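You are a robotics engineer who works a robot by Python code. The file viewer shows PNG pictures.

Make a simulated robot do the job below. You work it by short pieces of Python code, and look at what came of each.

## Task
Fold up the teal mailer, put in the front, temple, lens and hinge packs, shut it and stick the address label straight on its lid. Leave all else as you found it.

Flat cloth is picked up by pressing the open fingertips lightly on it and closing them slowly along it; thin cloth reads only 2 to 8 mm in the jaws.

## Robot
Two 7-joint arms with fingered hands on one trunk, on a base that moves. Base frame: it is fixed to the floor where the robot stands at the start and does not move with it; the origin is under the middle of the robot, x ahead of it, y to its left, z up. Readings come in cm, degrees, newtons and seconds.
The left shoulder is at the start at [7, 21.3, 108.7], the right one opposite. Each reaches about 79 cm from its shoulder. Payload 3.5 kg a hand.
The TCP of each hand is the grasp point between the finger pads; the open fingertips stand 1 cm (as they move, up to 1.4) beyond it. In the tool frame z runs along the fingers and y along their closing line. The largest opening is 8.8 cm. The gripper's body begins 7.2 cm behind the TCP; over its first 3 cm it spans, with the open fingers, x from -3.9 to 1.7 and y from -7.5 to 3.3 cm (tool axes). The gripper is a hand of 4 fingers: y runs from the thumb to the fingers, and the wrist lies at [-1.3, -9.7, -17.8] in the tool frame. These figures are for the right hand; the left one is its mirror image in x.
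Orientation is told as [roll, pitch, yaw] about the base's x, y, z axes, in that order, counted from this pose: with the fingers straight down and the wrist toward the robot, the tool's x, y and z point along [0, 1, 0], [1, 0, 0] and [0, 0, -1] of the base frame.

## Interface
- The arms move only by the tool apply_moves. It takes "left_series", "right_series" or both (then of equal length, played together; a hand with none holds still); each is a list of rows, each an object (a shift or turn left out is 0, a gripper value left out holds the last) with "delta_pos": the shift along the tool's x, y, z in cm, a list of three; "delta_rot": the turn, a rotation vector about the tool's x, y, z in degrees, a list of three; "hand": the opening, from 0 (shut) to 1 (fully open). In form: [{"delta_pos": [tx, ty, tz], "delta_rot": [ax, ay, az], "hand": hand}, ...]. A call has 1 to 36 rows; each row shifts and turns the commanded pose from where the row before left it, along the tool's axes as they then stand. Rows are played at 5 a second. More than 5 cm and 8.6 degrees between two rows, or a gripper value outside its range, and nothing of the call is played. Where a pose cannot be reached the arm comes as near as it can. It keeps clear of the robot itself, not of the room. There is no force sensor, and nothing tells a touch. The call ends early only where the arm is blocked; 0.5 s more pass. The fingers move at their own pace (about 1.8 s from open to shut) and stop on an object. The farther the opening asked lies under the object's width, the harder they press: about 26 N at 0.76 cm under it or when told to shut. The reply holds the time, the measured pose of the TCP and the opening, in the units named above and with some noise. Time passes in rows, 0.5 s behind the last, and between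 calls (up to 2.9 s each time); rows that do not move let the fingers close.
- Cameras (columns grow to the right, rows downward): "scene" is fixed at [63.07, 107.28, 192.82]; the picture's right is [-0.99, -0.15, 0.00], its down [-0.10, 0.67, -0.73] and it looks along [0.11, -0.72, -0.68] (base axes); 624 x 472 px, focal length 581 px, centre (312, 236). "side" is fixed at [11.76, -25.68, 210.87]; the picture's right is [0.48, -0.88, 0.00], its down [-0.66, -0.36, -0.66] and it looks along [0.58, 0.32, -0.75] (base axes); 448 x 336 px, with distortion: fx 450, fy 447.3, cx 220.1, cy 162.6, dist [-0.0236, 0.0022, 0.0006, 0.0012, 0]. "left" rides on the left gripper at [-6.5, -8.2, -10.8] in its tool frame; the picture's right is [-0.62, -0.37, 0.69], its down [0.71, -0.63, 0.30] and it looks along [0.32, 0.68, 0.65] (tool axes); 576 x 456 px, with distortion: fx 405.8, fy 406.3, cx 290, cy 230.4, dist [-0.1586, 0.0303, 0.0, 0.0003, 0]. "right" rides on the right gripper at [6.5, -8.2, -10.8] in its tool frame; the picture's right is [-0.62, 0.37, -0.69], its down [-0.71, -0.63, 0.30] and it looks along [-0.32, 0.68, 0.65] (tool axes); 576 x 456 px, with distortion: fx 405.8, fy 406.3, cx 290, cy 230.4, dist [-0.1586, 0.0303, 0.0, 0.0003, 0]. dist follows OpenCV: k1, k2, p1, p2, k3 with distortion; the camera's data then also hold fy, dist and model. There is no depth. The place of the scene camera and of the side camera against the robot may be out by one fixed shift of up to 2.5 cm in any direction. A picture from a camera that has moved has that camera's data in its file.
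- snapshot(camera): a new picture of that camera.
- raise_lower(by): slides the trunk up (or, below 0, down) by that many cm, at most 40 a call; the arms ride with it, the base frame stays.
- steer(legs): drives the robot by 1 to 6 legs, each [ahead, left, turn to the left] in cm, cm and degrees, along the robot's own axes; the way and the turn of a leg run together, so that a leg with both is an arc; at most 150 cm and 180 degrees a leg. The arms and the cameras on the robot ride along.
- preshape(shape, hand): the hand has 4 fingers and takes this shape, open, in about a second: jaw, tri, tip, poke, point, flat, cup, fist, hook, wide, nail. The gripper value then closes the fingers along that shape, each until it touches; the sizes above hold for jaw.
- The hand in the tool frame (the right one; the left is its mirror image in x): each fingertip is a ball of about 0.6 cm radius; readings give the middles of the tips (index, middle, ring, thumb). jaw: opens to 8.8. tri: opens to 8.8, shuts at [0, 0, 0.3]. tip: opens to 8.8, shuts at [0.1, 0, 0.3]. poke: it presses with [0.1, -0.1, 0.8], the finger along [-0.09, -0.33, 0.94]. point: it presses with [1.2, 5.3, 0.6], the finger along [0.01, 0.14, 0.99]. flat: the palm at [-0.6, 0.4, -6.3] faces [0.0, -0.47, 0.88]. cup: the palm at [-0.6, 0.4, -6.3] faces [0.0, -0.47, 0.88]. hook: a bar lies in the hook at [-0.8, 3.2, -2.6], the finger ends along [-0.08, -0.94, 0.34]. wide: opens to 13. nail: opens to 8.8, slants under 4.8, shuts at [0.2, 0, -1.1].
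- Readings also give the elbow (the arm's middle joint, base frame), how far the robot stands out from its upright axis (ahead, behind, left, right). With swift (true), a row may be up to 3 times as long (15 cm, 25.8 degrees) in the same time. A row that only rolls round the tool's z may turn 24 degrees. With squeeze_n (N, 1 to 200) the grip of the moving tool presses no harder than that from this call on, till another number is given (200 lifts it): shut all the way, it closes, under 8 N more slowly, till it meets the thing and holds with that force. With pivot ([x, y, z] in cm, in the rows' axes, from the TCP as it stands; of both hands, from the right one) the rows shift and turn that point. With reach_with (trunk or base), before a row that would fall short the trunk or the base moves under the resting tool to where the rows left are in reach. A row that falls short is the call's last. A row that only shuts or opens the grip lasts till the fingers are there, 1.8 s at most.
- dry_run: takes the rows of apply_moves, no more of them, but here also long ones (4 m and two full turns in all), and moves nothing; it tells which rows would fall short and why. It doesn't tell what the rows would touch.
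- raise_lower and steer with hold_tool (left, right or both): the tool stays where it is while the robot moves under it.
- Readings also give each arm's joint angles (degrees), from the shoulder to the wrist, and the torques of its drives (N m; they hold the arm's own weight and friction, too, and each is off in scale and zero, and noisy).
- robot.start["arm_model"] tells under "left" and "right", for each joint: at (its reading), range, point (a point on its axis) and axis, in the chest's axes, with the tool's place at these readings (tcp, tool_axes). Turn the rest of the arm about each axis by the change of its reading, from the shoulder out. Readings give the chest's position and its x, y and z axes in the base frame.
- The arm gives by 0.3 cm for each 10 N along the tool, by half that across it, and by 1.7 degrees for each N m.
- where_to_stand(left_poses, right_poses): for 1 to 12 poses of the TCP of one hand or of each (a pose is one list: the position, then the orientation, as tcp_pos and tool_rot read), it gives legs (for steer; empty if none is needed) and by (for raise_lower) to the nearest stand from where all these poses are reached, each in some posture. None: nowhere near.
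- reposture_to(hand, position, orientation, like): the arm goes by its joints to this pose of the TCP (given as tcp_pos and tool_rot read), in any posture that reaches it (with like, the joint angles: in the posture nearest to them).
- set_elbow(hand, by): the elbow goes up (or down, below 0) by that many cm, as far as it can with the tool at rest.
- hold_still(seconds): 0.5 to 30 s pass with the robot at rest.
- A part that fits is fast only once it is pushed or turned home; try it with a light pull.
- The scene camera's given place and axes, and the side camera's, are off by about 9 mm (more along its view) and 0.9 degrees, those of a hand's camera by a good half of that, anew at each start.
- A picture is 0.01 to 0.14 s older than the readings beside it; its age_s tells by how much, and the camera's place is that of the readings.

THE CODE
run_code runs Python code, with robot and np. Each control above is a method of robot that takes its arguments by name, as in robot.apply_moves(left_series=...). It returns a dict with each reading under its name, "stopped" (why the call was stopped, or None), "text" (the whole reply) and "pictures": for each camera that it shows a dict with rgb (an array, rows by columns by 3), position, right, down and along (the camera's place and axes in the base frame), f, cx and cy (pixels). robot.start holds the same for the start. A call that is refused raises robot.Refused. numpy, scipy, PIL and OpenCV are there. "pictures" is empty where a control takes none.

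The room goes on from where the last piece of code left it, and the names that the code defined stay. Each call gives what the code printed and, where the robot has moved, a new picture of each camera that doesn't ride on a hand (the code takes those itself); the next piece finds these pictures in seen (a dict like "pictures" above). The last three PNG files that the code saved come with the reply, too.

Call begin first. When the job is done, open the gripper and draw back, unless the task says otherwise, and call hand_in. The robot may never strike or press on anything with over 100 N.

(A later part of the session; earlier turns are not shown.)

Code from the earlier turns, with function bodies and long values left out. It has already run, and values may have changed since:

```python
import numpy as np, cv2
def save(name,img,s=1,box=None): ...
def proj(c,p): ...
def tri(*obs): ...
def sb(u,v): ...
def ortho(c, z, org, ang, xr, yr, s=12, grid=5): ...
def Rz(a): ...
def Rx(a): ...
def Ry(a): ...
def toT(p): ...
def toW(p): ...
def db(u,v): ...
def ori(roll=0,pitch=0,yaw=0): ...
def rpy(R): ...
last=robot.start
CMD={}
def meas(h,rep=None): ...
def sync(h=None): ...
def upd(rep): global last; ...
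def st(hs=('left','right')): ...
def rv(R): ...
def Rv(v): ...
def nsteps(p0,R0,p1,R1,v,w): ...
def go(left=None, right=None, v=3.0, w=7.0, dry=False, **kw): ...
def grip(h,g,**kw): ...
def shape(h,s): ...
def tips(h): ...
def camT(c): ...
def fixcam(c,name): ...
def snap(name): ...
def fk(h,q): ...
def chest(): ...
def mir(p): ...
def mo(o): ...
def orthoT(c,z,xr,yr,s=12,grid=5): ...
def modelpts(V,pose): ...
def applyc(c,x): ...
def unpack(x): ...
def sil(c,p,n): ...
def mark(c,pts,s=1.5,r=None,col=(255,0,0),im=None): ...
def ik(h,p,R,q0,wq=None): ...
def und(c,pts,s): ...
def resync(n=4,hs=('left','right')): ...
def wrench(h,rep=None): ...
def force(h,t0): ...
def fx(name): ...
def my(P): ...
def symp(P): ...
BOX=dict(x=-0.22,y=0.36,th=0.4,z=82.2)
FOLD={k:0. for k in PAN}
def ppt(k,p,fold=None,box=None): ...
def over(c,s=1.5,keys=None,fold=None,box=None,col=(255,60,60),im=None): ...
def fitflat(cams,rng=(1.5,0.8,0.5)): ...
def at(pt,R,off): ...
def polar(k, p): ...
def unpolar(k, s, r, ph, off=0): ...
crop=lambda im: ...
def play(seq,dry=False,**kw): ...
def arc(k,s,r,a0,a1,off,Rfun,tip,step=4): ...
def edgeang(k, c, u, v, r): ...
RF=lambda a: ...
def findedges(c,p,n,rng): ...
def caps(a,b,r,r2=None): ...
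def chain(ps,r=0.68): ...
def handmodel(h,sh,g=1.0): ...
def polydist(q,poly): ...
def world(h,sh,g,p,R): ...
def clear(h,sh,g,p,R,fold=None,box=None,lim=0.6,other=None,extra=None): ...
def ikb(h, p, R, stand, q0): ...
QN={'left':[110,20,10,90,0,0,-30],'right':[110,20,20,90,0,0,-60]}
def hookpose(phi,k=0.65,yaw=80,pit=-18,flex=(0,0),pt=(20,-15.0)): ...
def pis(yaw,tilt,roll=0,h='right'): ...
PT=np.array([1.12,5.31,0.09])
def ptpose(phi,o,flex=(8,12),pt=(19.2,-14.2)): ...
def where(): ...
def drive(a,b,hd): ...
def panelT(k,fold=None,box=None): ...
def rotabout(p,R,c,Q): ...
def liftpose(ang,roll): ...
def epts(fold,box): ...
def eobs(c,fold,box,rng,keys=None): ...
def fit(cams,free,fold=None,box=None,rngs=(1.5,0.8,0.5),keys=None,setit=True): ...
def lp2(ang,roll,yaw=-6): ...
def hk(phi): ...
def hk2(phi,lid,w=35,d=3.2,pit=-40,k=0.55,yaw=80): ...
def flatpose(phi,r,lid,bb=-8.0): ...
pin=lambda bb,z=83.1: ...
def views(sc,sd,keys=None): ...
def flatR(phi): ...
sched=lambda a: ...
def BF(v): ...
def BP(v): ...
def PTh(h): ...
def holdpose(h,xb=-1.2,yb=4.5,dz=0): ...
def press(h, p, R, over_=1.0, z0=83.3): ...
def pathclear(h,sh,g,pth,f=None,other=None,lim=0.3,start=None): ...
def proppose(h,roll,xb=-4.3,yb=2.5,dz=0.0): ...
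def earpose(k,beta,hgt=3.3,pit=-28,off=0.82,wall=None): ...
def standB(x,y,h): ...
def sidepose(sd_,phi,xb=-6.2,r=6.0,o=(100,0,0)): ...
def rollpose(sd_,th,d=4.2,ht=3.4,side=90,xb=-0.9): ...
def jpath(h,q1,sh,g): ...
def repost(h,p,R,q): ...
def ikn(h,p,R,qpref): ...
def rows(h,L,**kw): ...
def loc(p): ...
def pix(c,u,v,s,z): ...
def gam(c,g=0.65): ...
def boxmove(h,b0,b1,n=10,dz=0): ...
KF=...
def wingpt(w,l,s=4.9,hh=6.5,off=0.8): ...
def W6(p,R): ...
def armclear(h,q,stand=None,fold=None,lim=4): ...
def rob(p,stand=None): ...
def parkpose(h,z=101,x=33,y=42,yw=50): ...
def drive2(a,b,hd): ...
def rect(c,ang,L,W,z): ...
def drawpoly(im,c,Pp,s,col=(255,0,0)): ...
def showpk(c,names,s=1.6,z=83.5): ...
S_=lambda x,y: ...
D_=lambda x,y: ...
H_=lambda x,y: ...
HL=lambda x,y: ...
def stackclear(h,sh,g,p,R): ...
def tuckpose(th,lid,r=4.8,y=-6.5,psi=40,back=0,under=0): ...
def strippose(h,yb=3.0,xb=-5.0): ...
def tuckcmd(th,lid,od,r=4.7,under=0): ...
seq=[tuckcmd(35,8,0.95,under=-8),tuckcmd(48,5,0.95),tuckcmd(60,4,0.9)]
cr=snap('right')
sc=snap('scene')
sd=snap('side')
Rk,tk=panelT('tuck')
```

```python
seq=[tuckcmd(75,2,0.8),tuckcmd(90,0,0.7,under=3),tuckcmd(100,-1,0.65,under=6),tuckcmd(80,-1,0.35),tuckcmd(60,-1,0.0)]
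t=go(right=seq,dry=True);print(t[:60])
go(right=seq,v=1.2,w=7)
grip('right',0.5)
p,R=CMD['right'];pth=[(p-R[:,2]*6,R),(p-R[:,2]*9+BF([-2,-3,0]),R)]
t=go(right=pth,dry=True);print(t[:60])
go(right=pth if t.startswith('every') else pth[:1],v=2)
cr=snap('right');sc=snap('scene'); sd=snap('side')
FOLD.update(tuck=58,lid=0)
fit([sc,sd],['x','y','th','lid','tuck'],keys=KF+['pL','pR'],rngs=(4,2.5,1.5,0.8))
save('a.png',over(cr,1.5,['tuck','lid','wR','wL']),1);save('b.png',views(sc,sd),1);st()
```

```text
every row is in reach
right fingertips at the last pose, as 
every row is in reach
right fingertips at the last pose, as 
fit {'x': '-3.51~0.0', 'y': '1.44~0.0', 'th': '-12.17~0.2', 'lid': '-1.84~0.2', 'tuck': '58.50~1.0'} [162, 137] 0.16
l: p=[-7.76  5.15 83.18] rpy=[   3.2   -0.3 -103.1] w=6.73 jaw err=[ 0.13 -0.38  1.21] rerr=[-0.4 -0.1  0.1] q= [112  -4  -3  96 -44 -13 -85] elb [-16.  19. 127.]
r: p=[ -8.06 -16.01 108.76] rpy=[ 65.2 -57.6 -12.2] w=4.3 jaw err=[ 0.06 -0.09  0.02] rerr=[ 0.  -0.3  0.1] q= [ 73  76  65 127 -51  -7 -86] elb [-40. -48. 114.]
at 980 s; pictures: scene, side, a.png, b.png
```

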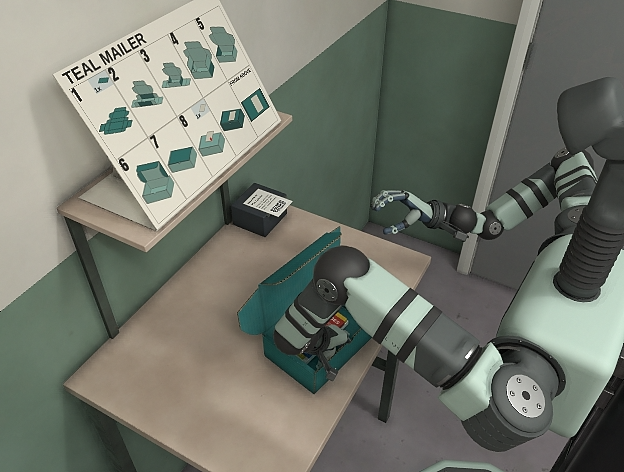

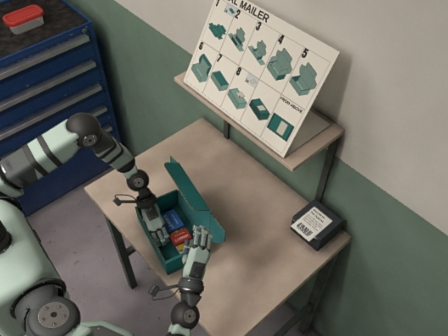

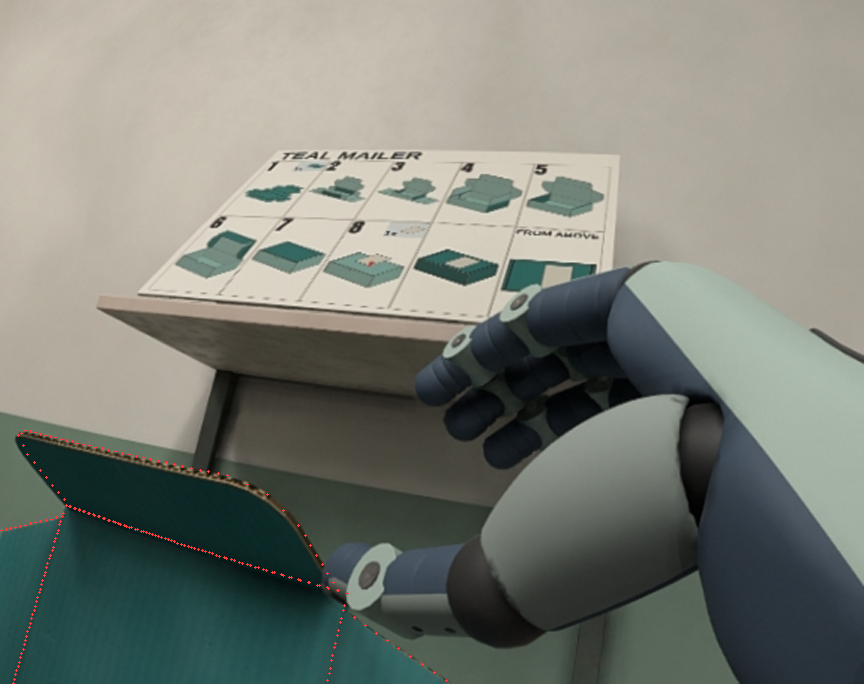

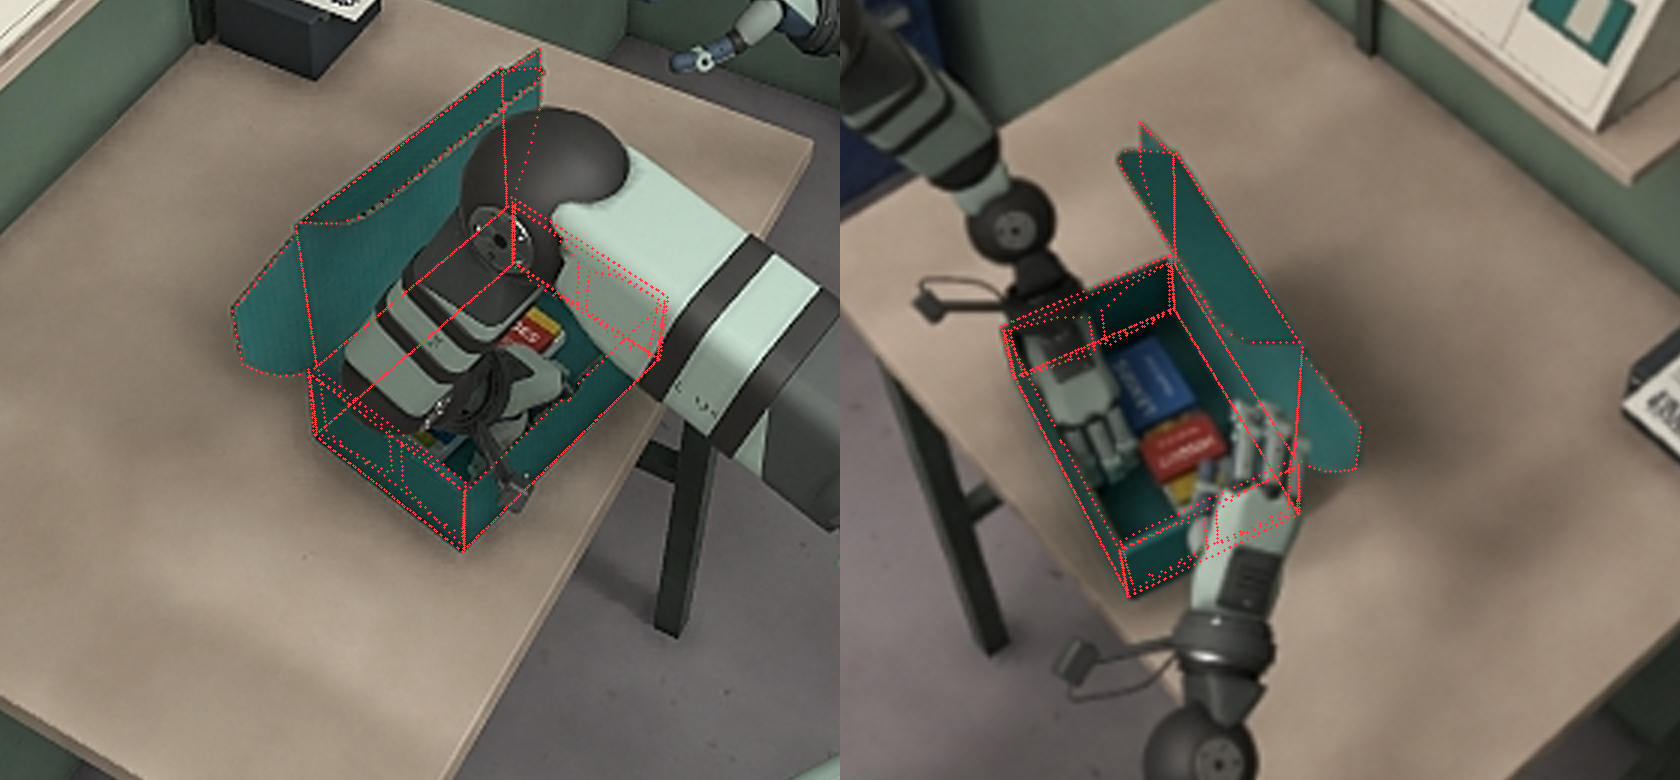

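```python
def wingpose(sd_,w,s=4.6,u=7.5,off=0.8,lid=None,pit=-52):
    sg=1 if sd_=='L' else -1;h='left' if sg>0 else 'right'
    if lid is None: lid=np.interp(w,[-15,15,45,90,125],[-2,6,7,-1,-6])
    f={**FOLD,'w'+sd_:w,'lid':lid}
    R=Rz(BOX['th'])@ori(0,pit,-sg*np.interp(w,[0,60,125],[105,90,72]))
    return at(ppt('w'+sd_,[14.8+u,sg*(10.7+s),-off],f),R,PTh(h)),R,f
oth=('left','jaw',0.8,*meas('left'));q=np.array(last['right_joint angles'])
for w,off in [(-13.5,2.5),(-13.5,0.8),(10,.8),(30,.8),(60,.8),(90,.8),(110,.8),(128,.8)]:
    p,R,f=wingpose('R',w,off=off);q,e=ikn('right',p,R,q)
    print(w,p.round(1),loc(p+R@PT).round(1),q.round(),round(e,2),clear('right','point',1,p,R,f,other=oth,lim=1.0))
p0,R0,_=wingpose('R',-13.5,off=2.5)
pth=[(np.array([-4,-24,102.]),Rz(BOX['th'])@ori(0,-52,80)),(p0+BF([0,-5,1]),R0),(p0,R0)]
seq=[wingpose('R',w)[:2] for w in (-13.5,0,15,30,45,60,75,90,105,118,128)]
print(pathclear('right','point',1,pth,other=oth,lim=1.0),go(right=pth+seq,dry=True)[:200])
```

```text
-13.5 [  6.1 -18.6  92.7] [ 11.6 -14.6  14.6] [  69.   20.   86.   12.   -1.  -99. -113.] 2.32 
-13.5 [  4.4 -18.6  92.7] [ 10.  -15.   14.7] [  68.   20.   86.   11.   -0. -102. -114.] 1.32 index/wR:0.0 thumb/wR:0.8
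10 [  1.5 -18.5  92.9] [  7.3 -15.4  14.8] [  68.   33.   87.   35.   -0.  -92. -114.] 0.01 index/wR:0.0
30 [ -0.5 -17.9  92.7] [  5.5 -15.1  14.6] [  65.   44.   88.   57.   -1.  -77. -114.] 0.01 index/wR:0.0
60 [ -2.3 -16.2  92.7] [  3.8 -13.7  14.6] [  61.   53.   91.   75.   -5.  -60. -114.] 0.01 index/wR:0.0
90 [ -2.7 -14.1  93.1] [  3.5 -11.5  15. ] [  58.   57.   92.   88.   -8.  -45. -113.] 0.0 index/wR:0.0
110 [ -2.3 -12.5  93.3] [ 3.9 -9.9 15.2] [  56.   58.   93.   93.  -10.  -35. -114.] 0.0 index/wR:0.0
128 [ -1.5 -11.3  93.4] [ 4.6 -8.5 15.3] [  55.   57.   93.   96.  -12.  -28. -114.] 0.0 index/wR:0.0
[] right hand would fall short: row 11, 12 (row 11: the arm would meet the robot's body; short by 1.7 cm and 3.0 degrees; another posture of the arm reaches the last pose; with reach_with the robot looks
at 980 s; pictures: scene, side
```

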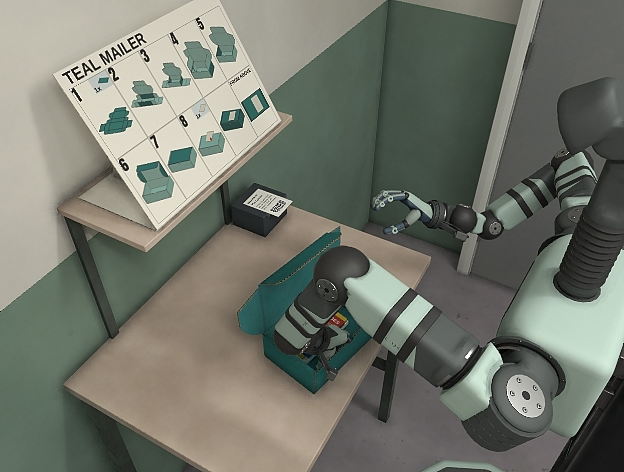

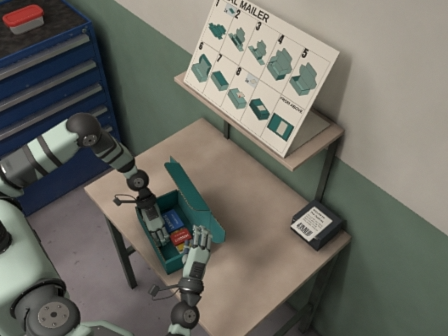

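```python
for pit in (-35,-22):
    q=np.array(QN['right'])
    for w,off in [(-13.5,2.3),(-13.5,0.8),(30,.8),(90,.8),(128,.8)]:
        p,R,f=wingpose('R',w,off=off,pit=pit);q,e=ikn('right',p,R,q)
        print(pit,w,p.round(1),q.round(),round(e,2),clear('right','point',1,p,R,f,other=oth,lim=1.0))
    p0,R0,_=wingpose('R',-13.5,off=2.3,pit=pit)
    pth=[(np.array([-4,-24,102.]),Rz(BOX['th'])@ori(0,pit,80)),(p0+BF([-0.5,-4.5,1]),R0),(p0,R0)]
    seq=[wingpose('R',w,pit=pit)[:2] for w in (-13.5,0,15,30,45,60,75,90,105,118,128)]
    print(pathclear('right','point',1,pth,other=oth,lim=1.0),go(right=pth+seq,dry=True)[:200])
```

```text
-35 -13.5 [  5.9 -19.6  93.8] [  77.   20.   69.   13.   -1.  -97. -111.] 0.62 
-35 -13.5 [  4.4 -19.7  93.9] [  79.   26.   68.   25.   -2.  -93. -110.] 0.01 index/wR:0.0 thumb/wR:0.8
-35 30 [ -0.6 -18.9  93.9] [  87.   48.   65.   69.   -0.  -65. -112.] 0.01 index/wR:0.0
-35 90 [ -3.  -15.   94.2] [  87.   59.   66.   96.   -1.  -34. -108.] 0.01 index/wR:0.0
-35 128 [ -2.  -12.2  94.5] [  86.   59.   67.  104.   -3.  -17. -105.] 0.0 index/wR:0.0
['[2:0.3] index/wR:0.8', '[2:0.7] index/wR:0.9'] right hand would fall short: row 13 (row 13: the arm is stretched; short by 0.6 cm and 1.0 degrees; another posture of the arm reaches the last pose; with reach_with the robot looks for a place from w
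-22 -13.5 [  6.  -20.2  94.9] [  87.   25.   54.   30.  -10.  -86. -100.] 0.06 
-22 -13.5 [  4.5 -20.2  95. ] [  91.   30.   50.   42.  -12.  -80. -100.] 0.01 index/wR:-0.0 thumb/wR:0.6
-22 30 [ -0.6 -19.5  94.9] [ 105.   43.   41.   75.   -8.  -58. -102.] 0.01 index/wR:0.0
-22 90 [ -3.2 -15.6  95.3] [112.  51.  39. 100.  -3. -29. -98.] 0.01 index/wR:0.0
-22 128 [ -2.3 -12.7  95.6] [112.  50.  42. 106.  -3. -13. -92.] 0.0 index/wR:0.0
['[2:0.3] index/wR:0.8', '[2:0.7] index/wR:0.9'] every row is in reach
right fingertips at the last pose, as now bent (base frame): [[70.3, 14.0, 96.4], [71.2, 12.9, 96.4], [72.0, 11.8, 96.7], [66.5, 10.2, 94.3]]
at 980 s; pictures: scene, side
```

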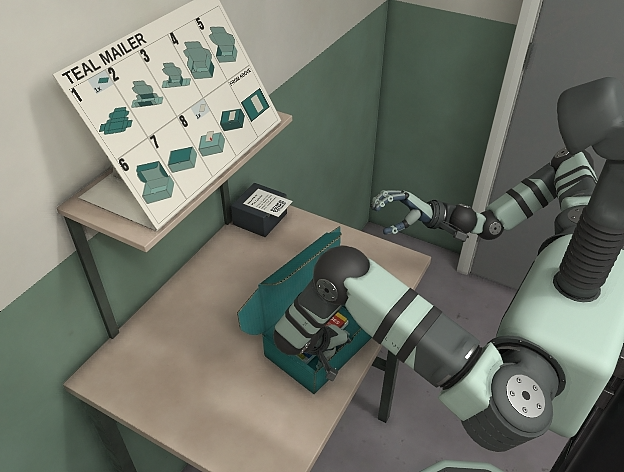

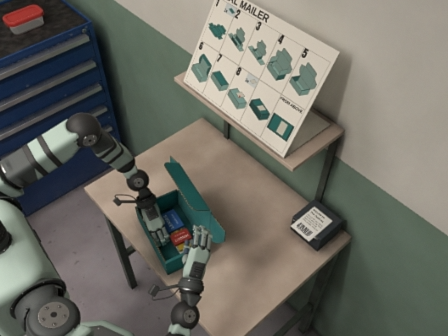

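```python
shape('right','point')
wp=lambda sd_,w,**k:wingpose(sd_,w,pit=np.interp(w,[0,90],[-23,-45]),**k)
p0,R0,_=wp('R',-13.5,off=2.3)
pth=[(np.array([-4,-24,102.]),Rz(BOX['th'])@ori(0,-23,80)),(p0+BF([-0.2,-4.5,1]),R0),(p0,R0)]
seq=[wp('R',w)[:2] for w in (-13.5,0,15,30,45,60,75,90,105,118,128)]
t=go(right=pth+seq,dry=True);print(t[:100])
if t.startswith('every'):
    go(right=pth,v=2.5);st()
    go(right=seq[:6],v=0.9);st()
cr=snap('right');sc=snap('scene'); sd=snap('side')
FOLD.update(wR=60,lid=4)
fit([sc,sd,cr],['lid','wR'],keys=['lid','tuck','wL','wR'],rngs=(4,2.5,1.5,0.8))
save('a.png',over(cr,1.5,['tuck','lid','wR','wL']),1);save('b.png',views(sc,sd),1)
Rk,tk=panelT('wR');print(((tips('right')[0]-tk)@Rk-[14.8,-10.7,0]).round(2))
```

```text
every row is in reach
right fingertips at the last pose, as now bent (base frame): [[71.6, 16.0, 97.
l: p=[-7.75  5.14 83.18] rpy=[   3.2   -0.3 -103.1] w=6.72 jaw err=[ 0.14 -0.39  1.21] rerr=[-0.4 -0.1  0.1] q= [112  -4  -3  96 -44 -13 -86] elb [-15.  19. 127.]
r: p=[  5.93 -20.15  94.91] rpy=[  0.1 -23.1  92.9] w=0.0 point err=[-0.03 -0.01  0.11] rerr=[0.1 0.1 0.1] q= [  89   24   57   30   11  -86 -119] elb [-20. -31. 116.]
l: p=[-7.75  5.13 83.18] rpy=[   3.3   -0.5 -103.1] w=6.72 jaw err=[ 0.14 -0.4   1.21] rerr=[-0.6 -0.2  0.1] q= [112  -4  -3  96 -44 -13 -86] elb [-15.  19. 127.]
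r: p=[ -2.61 -17.29  93.64] rpy=[ -0.2 -37.5  77.9] w=8.07 point err=[-0.12 -0.15 -0.01] rerr=[-0.2 -0.1 -0.1] q= [  80   57   76   84    6  -50 -116] elb [-31. -44. 114.]
fit {'lid': '11.24~0.1', 'wR': '51.23~0.5'} [53, 114, 33] 0.36
[ 7.7  -4.38 -0.81]
at 989 s; pictures: scene, side, a.png, b.png
```

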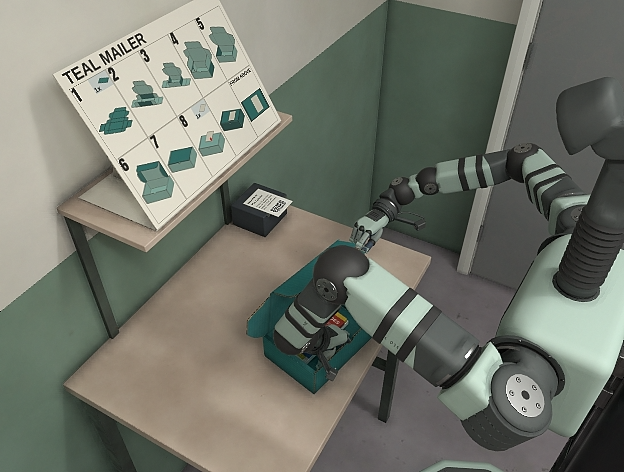

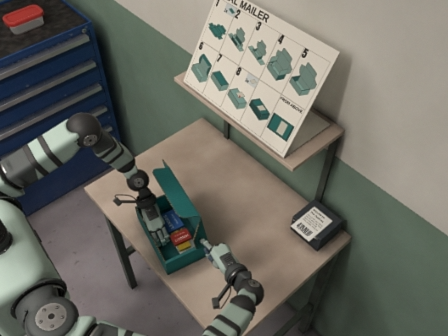

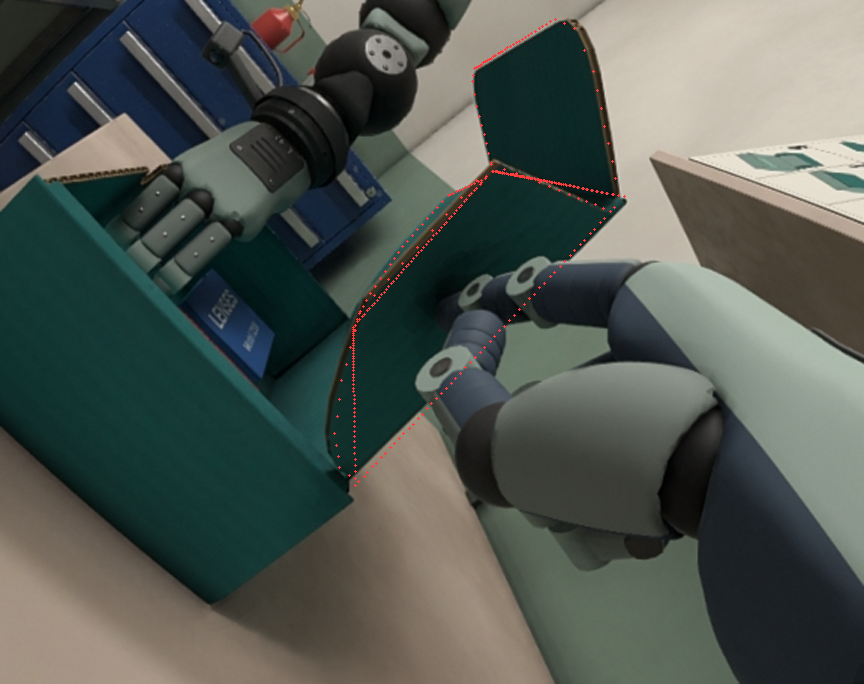

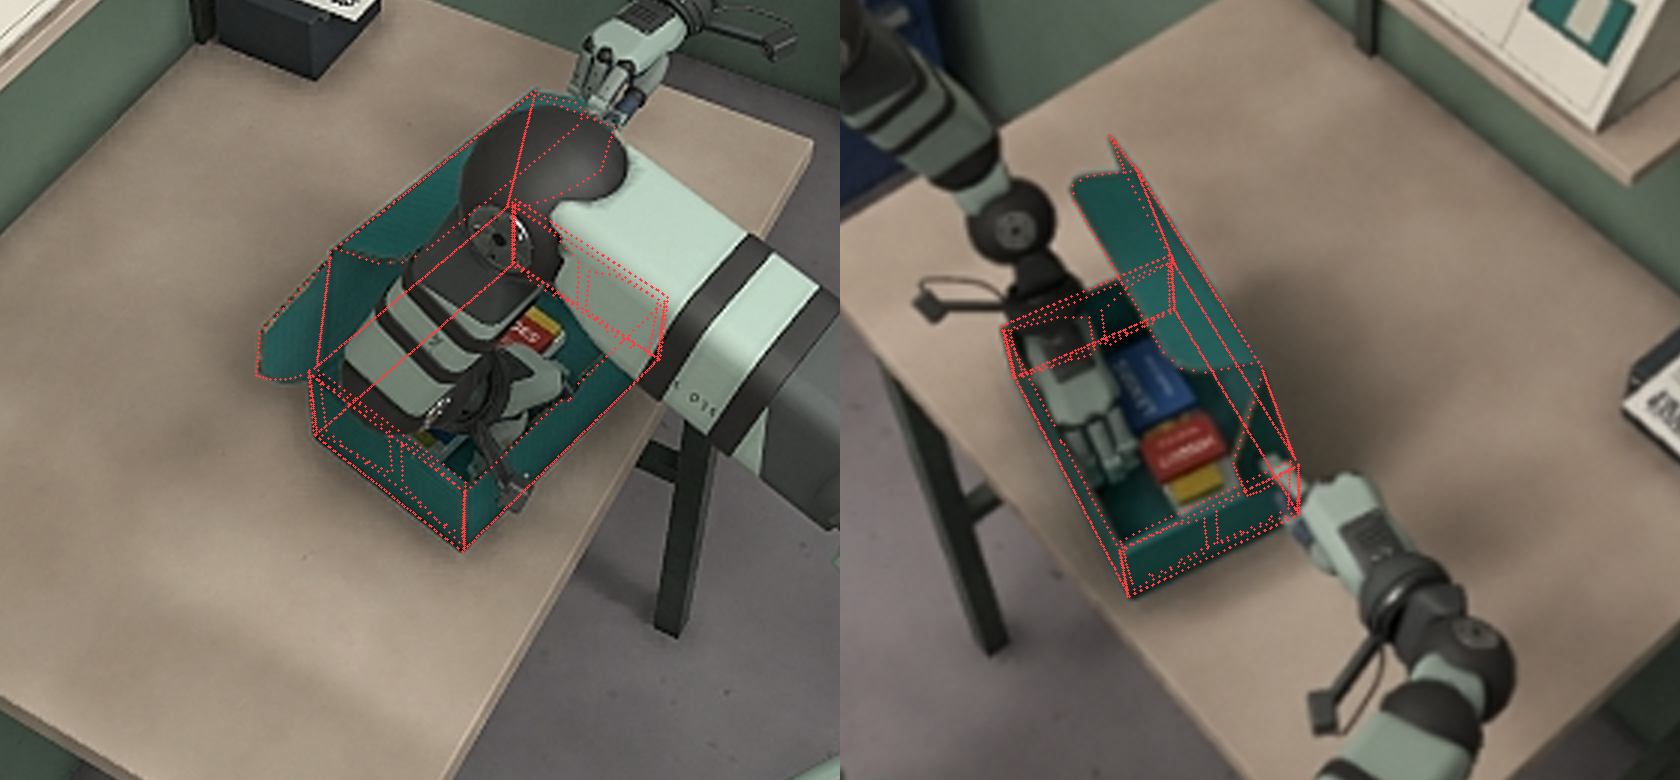

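```python
seq=[wp('R',w,lid=l)[:2] for w,l in ((72,6),(85,3),(98,0),(112,-3),(127,-5))]
go(right=seq,v=0.8);st()
cr=snap('right');sc=snap('scene'); sd=snap('side')
FOLD.update(wR=125,lid=-4)
fit([sc,sd,cr],['lid','wR'],keys=['lid','tuck','wL','wR'],rngs=(4,2.5,1.5,0.8))
save('a.png',over(cr,1.5,['tuck','lid','wR','wL']),1);save('b.png',views(sc,sd),1)
Rk,tk=panelT('wR');print(((tips('right')[0]-tk)@Rk-[14.8,-10.7,0]).round(2))
```

```text
l: p=[-7.75  5.13 83.18] rpy=[   3.3   -0.5 -103.1] w=6.72 jaw err=[ 0.14 -0.4   1.21] rerr=[-0.6 -0.2  0.1] q= [112  -4  -3  96 -44 -13 -85] elb [-15.  19. 127.]
r: p=[ -2.02 -11.81  93.83] rpy=[ -0.3 -45.4  60.4] w=0.01 point err=[-0.11 -0.07  0.09] rerr=[ 0.2 -0.4  0.4] q= [  66   60   84  101   -8  -23 -112] elb [-33. -45. 111.]
fit {'lid': '-0.93~0.1', 'wR': '111.26~5.0'} [81, 112, 9] 0.16
[ 7.8  -4.32  0.41]
at 992 s; pictures: scene, side, a.png, b.png
```

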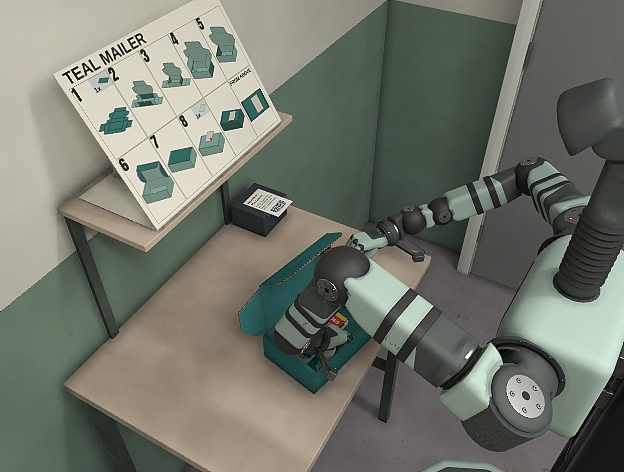

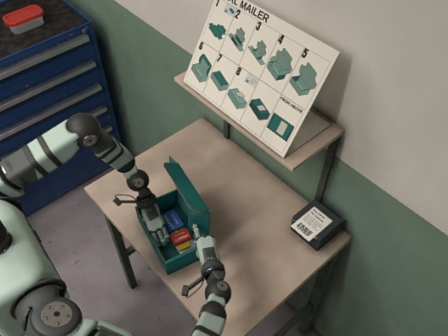

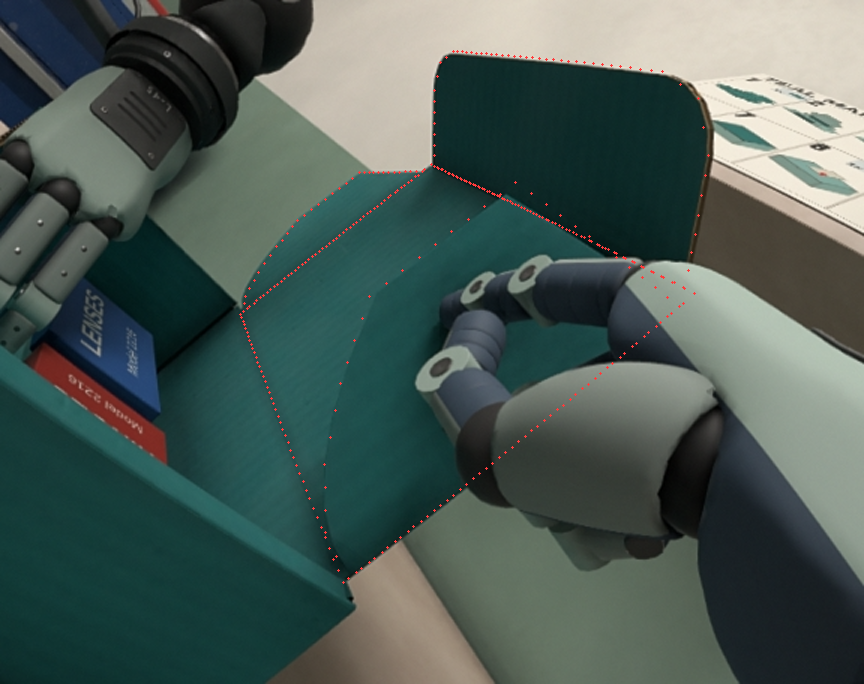

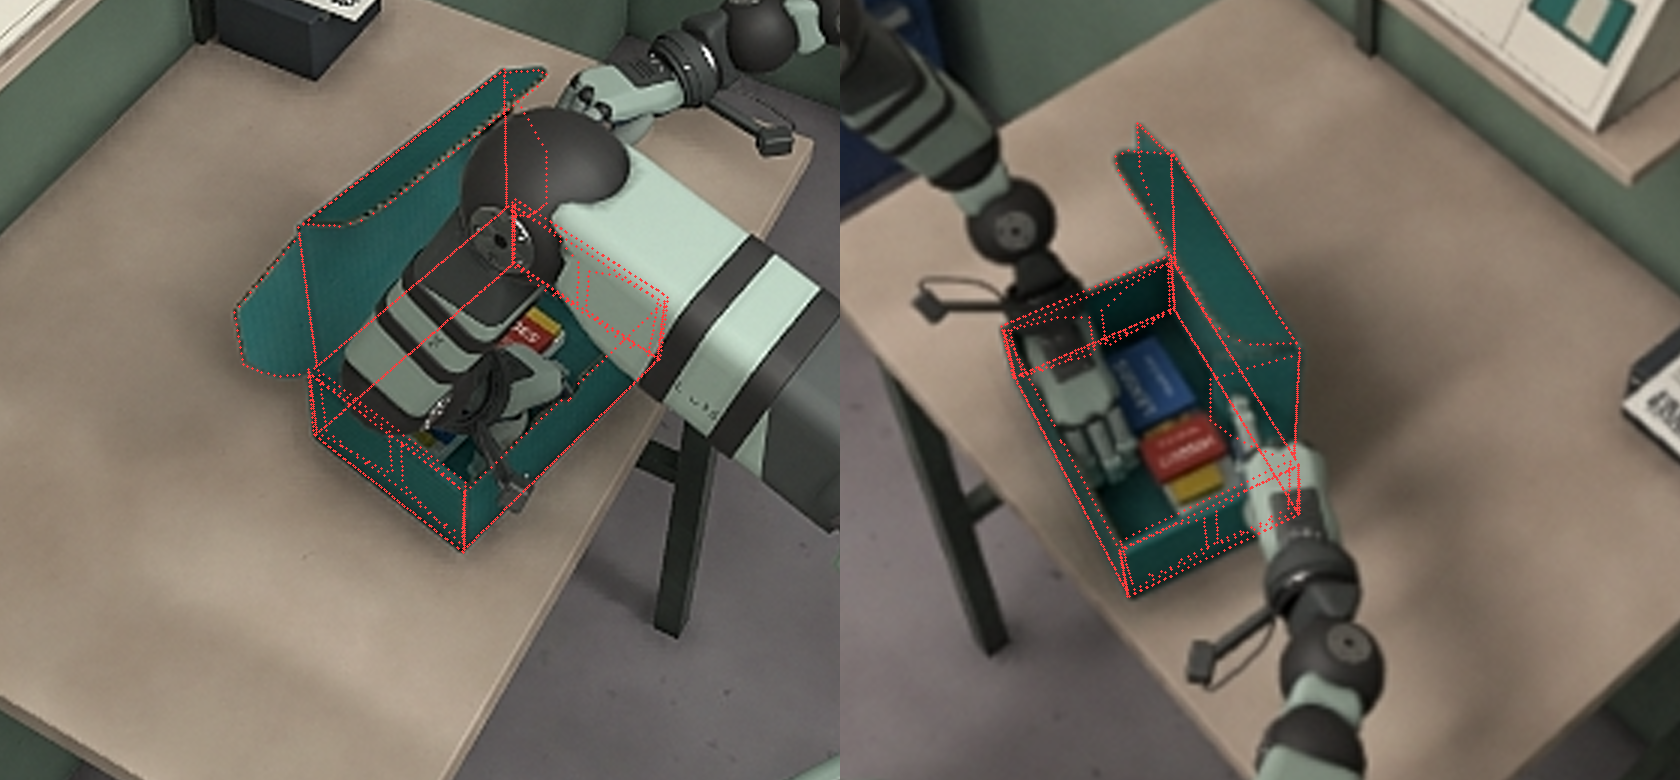

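```python
upd(robot.hold_still(seconds=4))
seq=[wp('R',w,lid=l)[:2] for w,l in ((112,-3),(98,-1),(85,0))]+[wp('R',85,lid=0,off=4)[:2]]
go(right=seq,v=1.2)
cr=snap('right');sc=snap('scene'); sd=snap('side')
FOLD.update(wR=95,lid=0)
fit([sc,sd,cr],['lid','wR'],keys=['lid','tuck','wL','wR'],rngs=(4,2.5,1.5,0.8))
save('a.png',over(cr,1.5,['tuck','lid','wR','wL','pR']),1);save('b.png',views(sc,sd),1)
```

```text
fit {'lid': '-0.76~0.1', 'wR': '90.39~3.4'} [79, 120, 9] 0.15
at 998 s; pictures: scene, side, a.png, b.png
```

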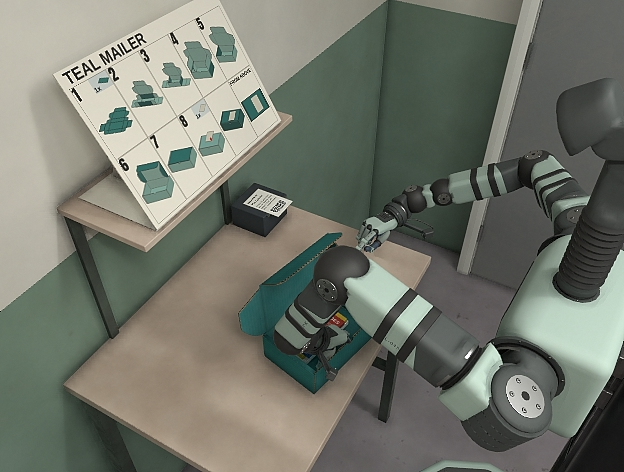

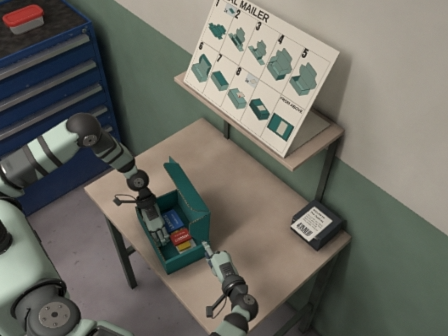

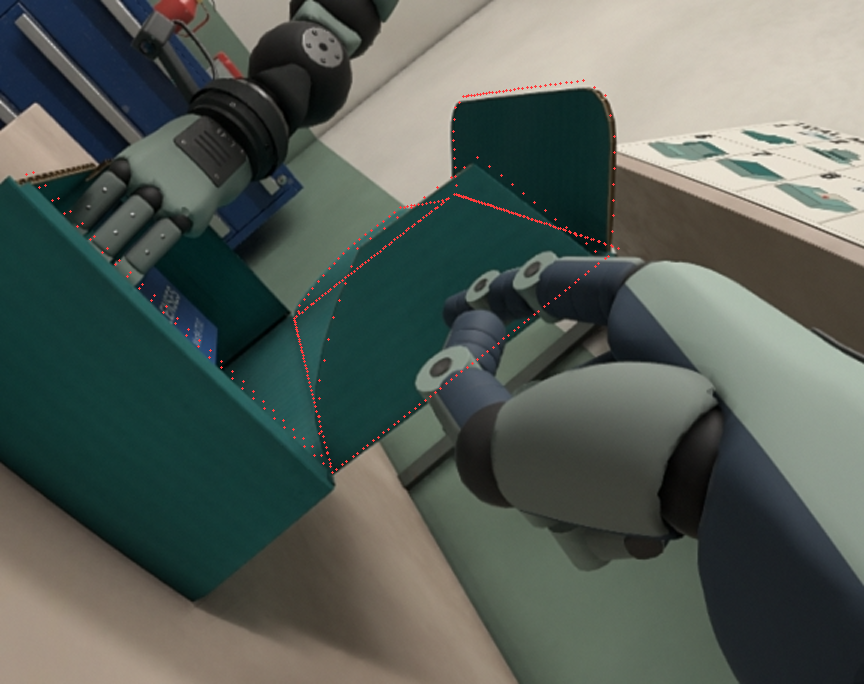

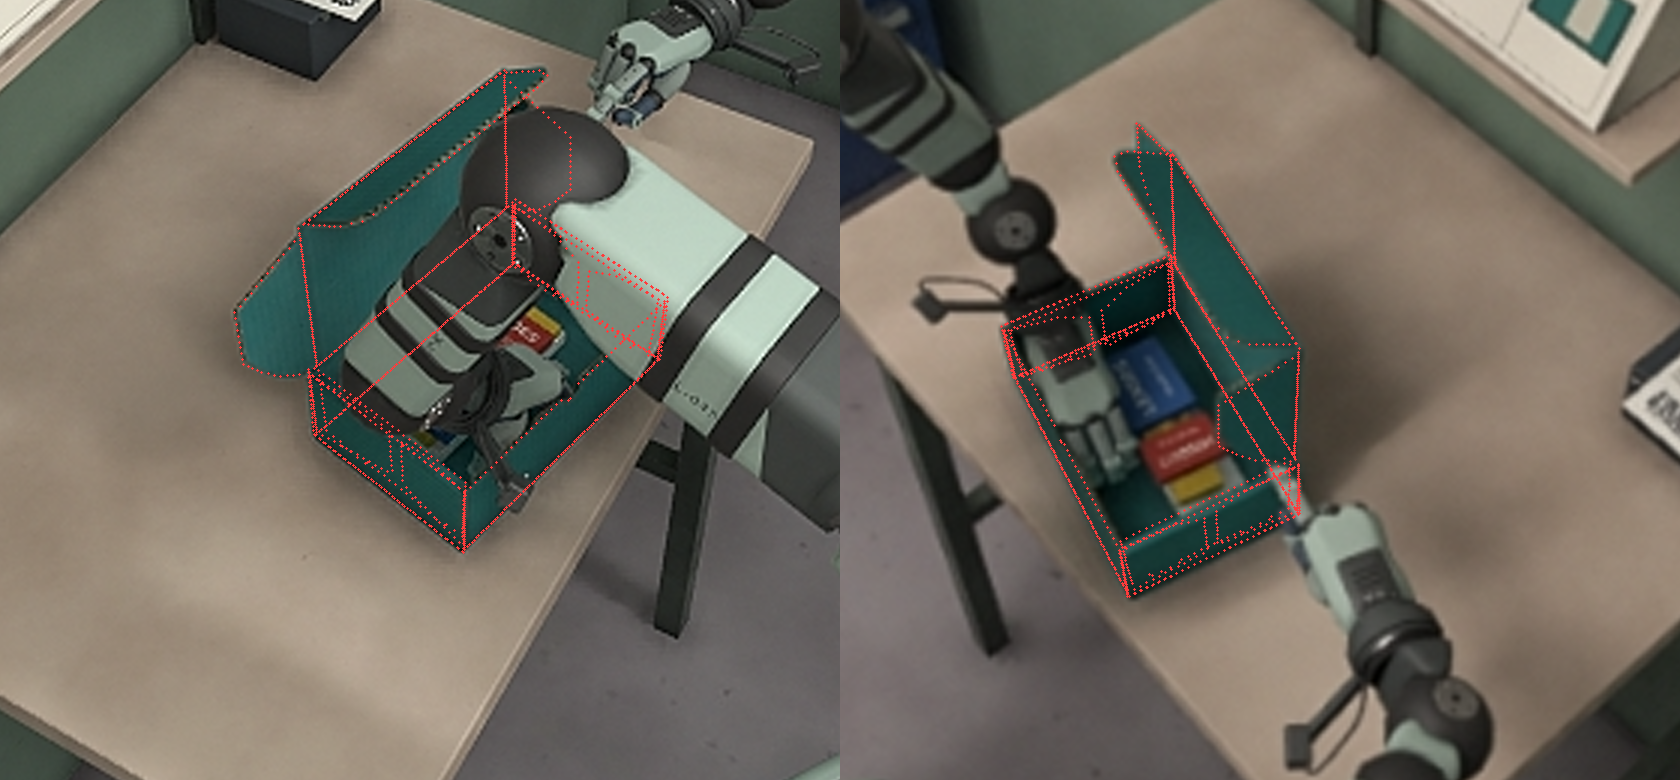

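```python
p,R=CMD['left']
go(left=(np.r_[p[:2],85.0],R),v=0.8)
pr,Rr=CMD['right']
pthL=[(np.r_[p[:2],94.0],R),(BP([-10,24,14]),R)]
pthR=[(pr+BF([-4,-8,1]),Rr),(BP([-10,-36,14]),Rz(BOX['th'])@ori(0,0,85))]
t=go(left=pthL,right=pthR,dry=True);print(t[:100])
go(left=pthL,right=pthR,v=2);st()
sc=snap('scene'); sd=snap('side')
fit([sc,sd],['x','y','th','lid','wR','tuck'],keys=KF+['pL','pR'],rngs=(2.5,1.5,0.8))
save('b.png',views(sc,sd),1)
print(standB(-46,9,-8))
```

```text
every row is in reach
left fingertips at the last pose, as now bent (base frame): [[73.9, 48.0, 96.0
l: p=[-8.26 27.01 96.43] rpy=[   3.1    0.  -103. ] w=6.89 jaw err=[-0.04  0.    0.23] rerr=[-0.1 -0.1  0.2] q= [134  17 -28 102 -54 -41 -99] elb [-21.  31. 136.]
r: p=[-20.79 -31.69  96.23] rpy=[ 0.   0.  72.8] w=8.08 point err=[ 0.09 -0.05  0.03] rerr=[-0.  0. -0.] q= [ 102   92   82  120   67  -28 -132] elb [-47. -49. 119.]
fit {'x': '-3.63~0.0', 'y': '1.21~0.0', 'th': '-12.17~0.2', 'lid': '-0.95~0.2', 'wR': '101.23~1.5', 'tuck': '57.28~1.0'} [111, 235] 0.2
(np.float64(-46.69771008525177), np.float64(19.70823250910345), -20.171755073870987)
at 1004 s; pictures: scene, side, b.png
```

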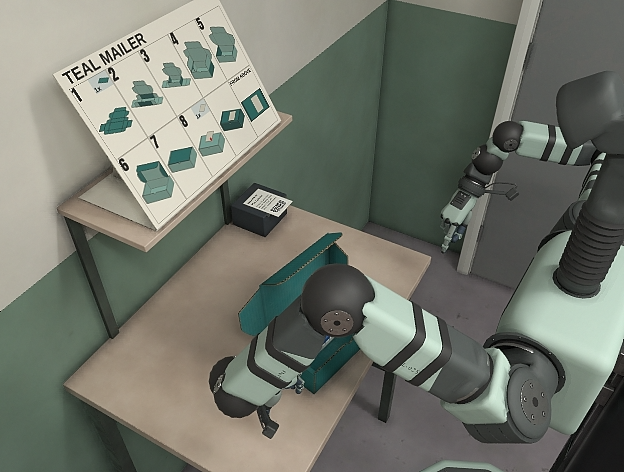

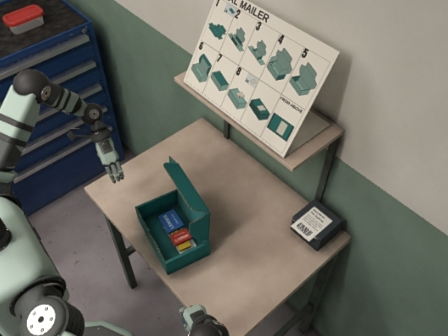

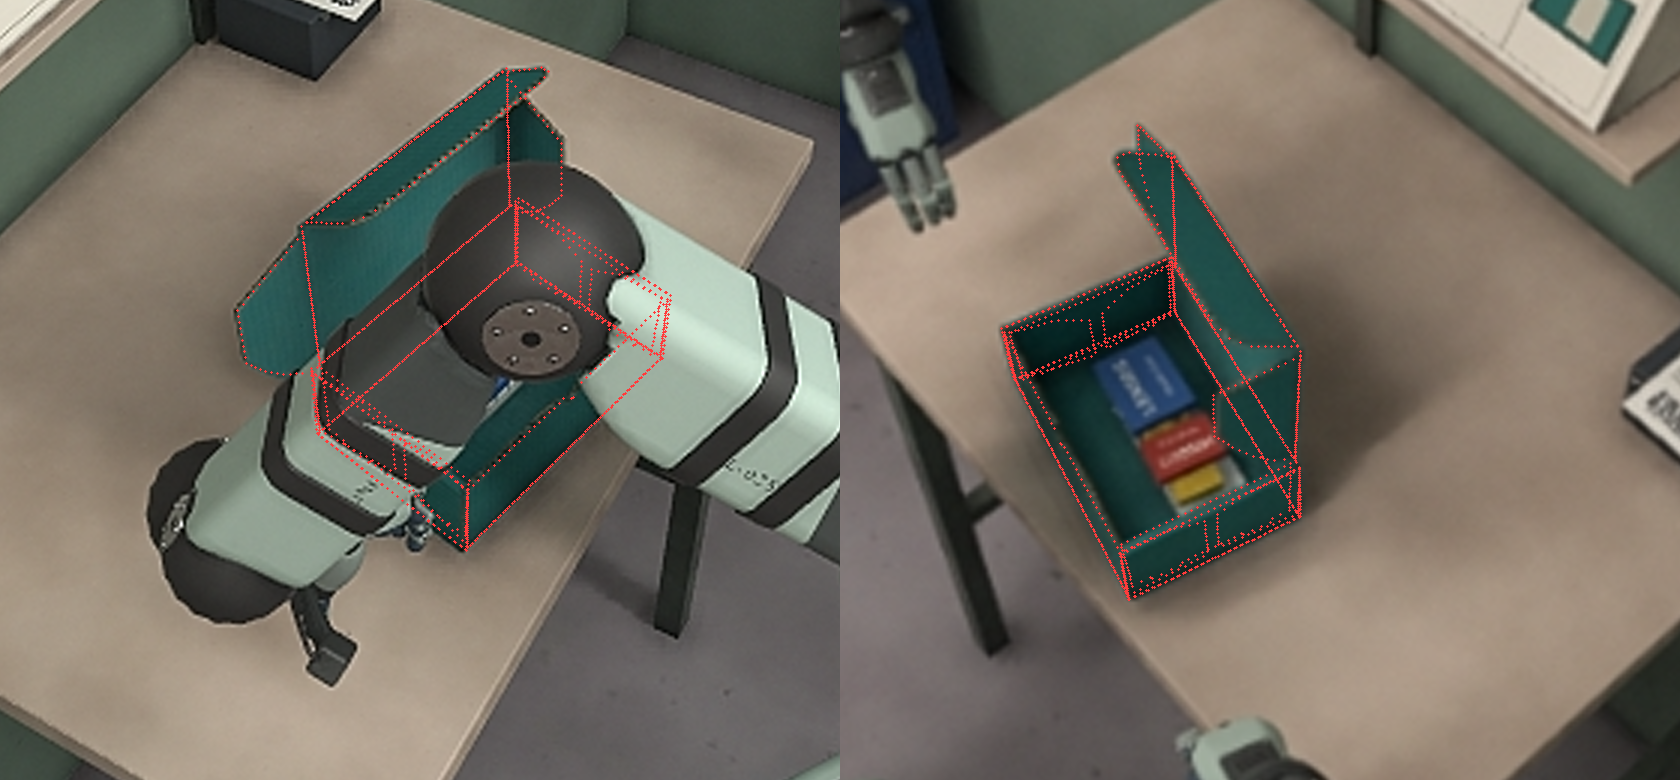

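```python
BOX.update(x=-3.55,y=1.35,th=-12.15);FOLD.update(wR=100,tuck=58)
shape('right','jaw');shape('left','point')
drive(*standB(-46.5,9,-8));st()
ph_,Rh_=strippose('right');p=np.r_[ph_[:2],83.3]
print(clear('right','jaw',0.8,p,Rh_,lim=0.8),'|',stackclear('right','jaw',0.8,p,Rh_))
sc=snap('scene'); sd=snap('side');fit([sc,sd],['x','y','th'],keys=KF+['pL','pR'])
ph_,Rh_=strippose('right')
pth=[(BP([-8,-14,14]),Rh_,0.8),(np.r_[ph_[:2],94],Rh_,0.8),(np.r_[ph_[:2],88],Rh_,0.8)]
t=go(right=pth,dry=True);print(t[:60],pathclear('right','jaw',0.8,pth,lim=0.5))
go(right=pth,v=2.5)
e=meas('right')[0]-CMD['right'][0];print(e,loc(meas('right')[0]))
press('right',ph_-e*[1,1,0],Rh_,over_=1.3);print(loc(meas('right')[0]))
oth=('right','jaw',0.8,*meas('right'))
p0,R0,_=wp('L',0.5,off=2.3,lid=-1)
pth=[(BP([8,27,15]),R0),(p0+BF([-0.2,4.5,1]),R0),(p0,R0)]
seq=[wp('L',w,lid=l)[:2] for w,l in ((0,0),(12,6),(28,11),(45,12),(60,9),(72,6),(85,3),(98,0),(112,-2),(128,-3))]
print(pathclear('left','point',1,pth,other=oth,lim=1.0),go(left=pth+seq,dry=True)[:200]);st()
```

```text
stand [-47.1  19.7 -20.5]
l: p=[ 1.83 30.87 96.42] rpy=[   3.1    0.  -119.3] w=0.01 point err=[0. 0. 0.] rerr=[0. 0. 0.] q= [134  17 -28 102 -54 -41 -99] elb [ -9.  39. 137.]
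r: p=[-26.54 -21.92  96.33] rpy=[ 0.  -0.3 56.7] w=8.22 jaw err=[0. 0. 0.] rerr=[0. 0. 0.] q= [ 102   92   82  120   67  -28 -132] elb [-57. -31. 119.]
index/base:0.1 middle/base:0.1 index/table:0.2 middle/table:0.2 thumb/base:0.2 thumb/table:0.3 index/F:0.5 ring/base:0.5 palm/F:0.6 ring/table:0.6 thenar/F:0.6 | ring/stack:0.4
fit {'x': '-3.61~0.0', 'y': '1.26~0.0', 'th': '-11.97~0.2'} [127, 229] 0.25
every row is in reach
right fingertips at the last pose, as  []
[-0.08 -0.28 -0.17] [-5.02 -3.29  5.63]
[-5.01 -2.65  0.96]
[] every row is in reach
left fingertips at the last pose, as now bent (base frame): [[80.1, 30.6, 97.2], [83.9, 37.4, 96.5], [85.2, 37.5, 96.6], [80.6, 34.0, 97.0]]
l: p=[ 1.72 31.02 96.37] rpy=[   3.1    0.  -119.3] w=0.01 point err=[-0.11  0.15 -0.05] rerr=[0. 0. 0.] q= [134  17 -28 102 -54 -42 -99] elb [-10.  39. 136.]
r: p=[-9.07 -0.28 83.16] rpy=[-3.3 -0.7 79. ] w=6.85 jaw err=[-0.02  0.07  0.97] rerr=[ 0.7 -0.4 -0. ] q= [  84   36   72   98   38  -13 -127] elb [-30. -26. 115.]
at 1016 s; pictures: scene, side
```

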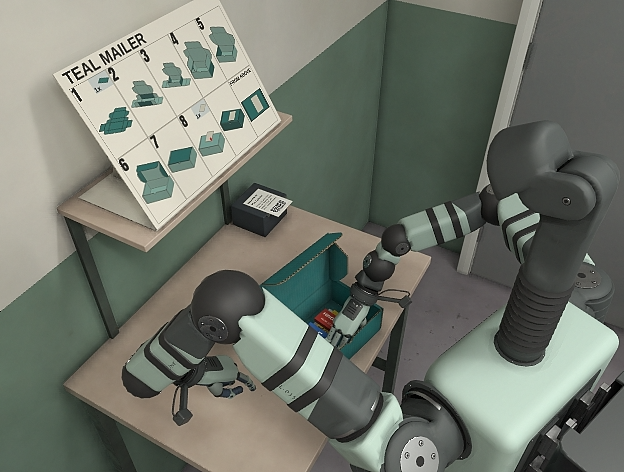

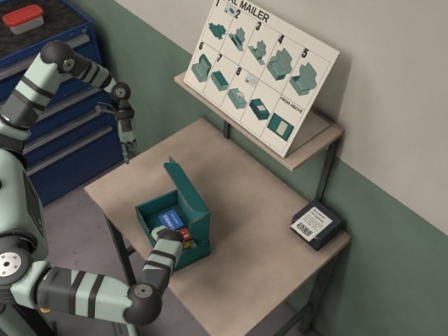

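```python
go(left=pth,v=2.5)
go(left=seq[:5],v=0.9);st()
cl=snap('left');sc=snap('scene'); sd=snap('side')
FOLD.update(wL=55,lid=12)
fit([sc,sd,cl],['lid','wL'],keys=['lid','tuck','wL','wR'],rngs=(4,2.5,1.5,0.8))
save('a.png',over(cl,1.5,['tuck','lid','wR','wL']),1);save('b.png',views(sc,sd),1)
Rk,tk=panelT('wL');print(((tips('left')[0]-tk)@Rk-[14.8,10.7,0]).round(2))
```

```text
l: p=[ 4.35 18.23 93.24] rpy=[  -0.1  -37.5 -101.6] w=0.01 point err=[ 0.01  0.31 -0.07] rerr=[0.2 0.  0.3] q= [103  42  16  84 -57 -39 -82] elb [ -6.  47. 121.]
r: p=[-8.83 -0.05 83.25] rpy=[-3.2 -0.4 79. ] w=6.78 jaw err=[0.21 0.31 1.06] rerr=[ 0.4 -0.3 -0. ] q= [  84   36   72   98   38  -13 -127] elb [-30. -25. 115.]
fit {'lid': '13.37~0.1', 'wL': '56.37~2.2'} [93, 118, 6] 0.21
[ 7.61  4.7  -1.  ]
at 1023 s; pictures: scene, side, a.png, b.png
```

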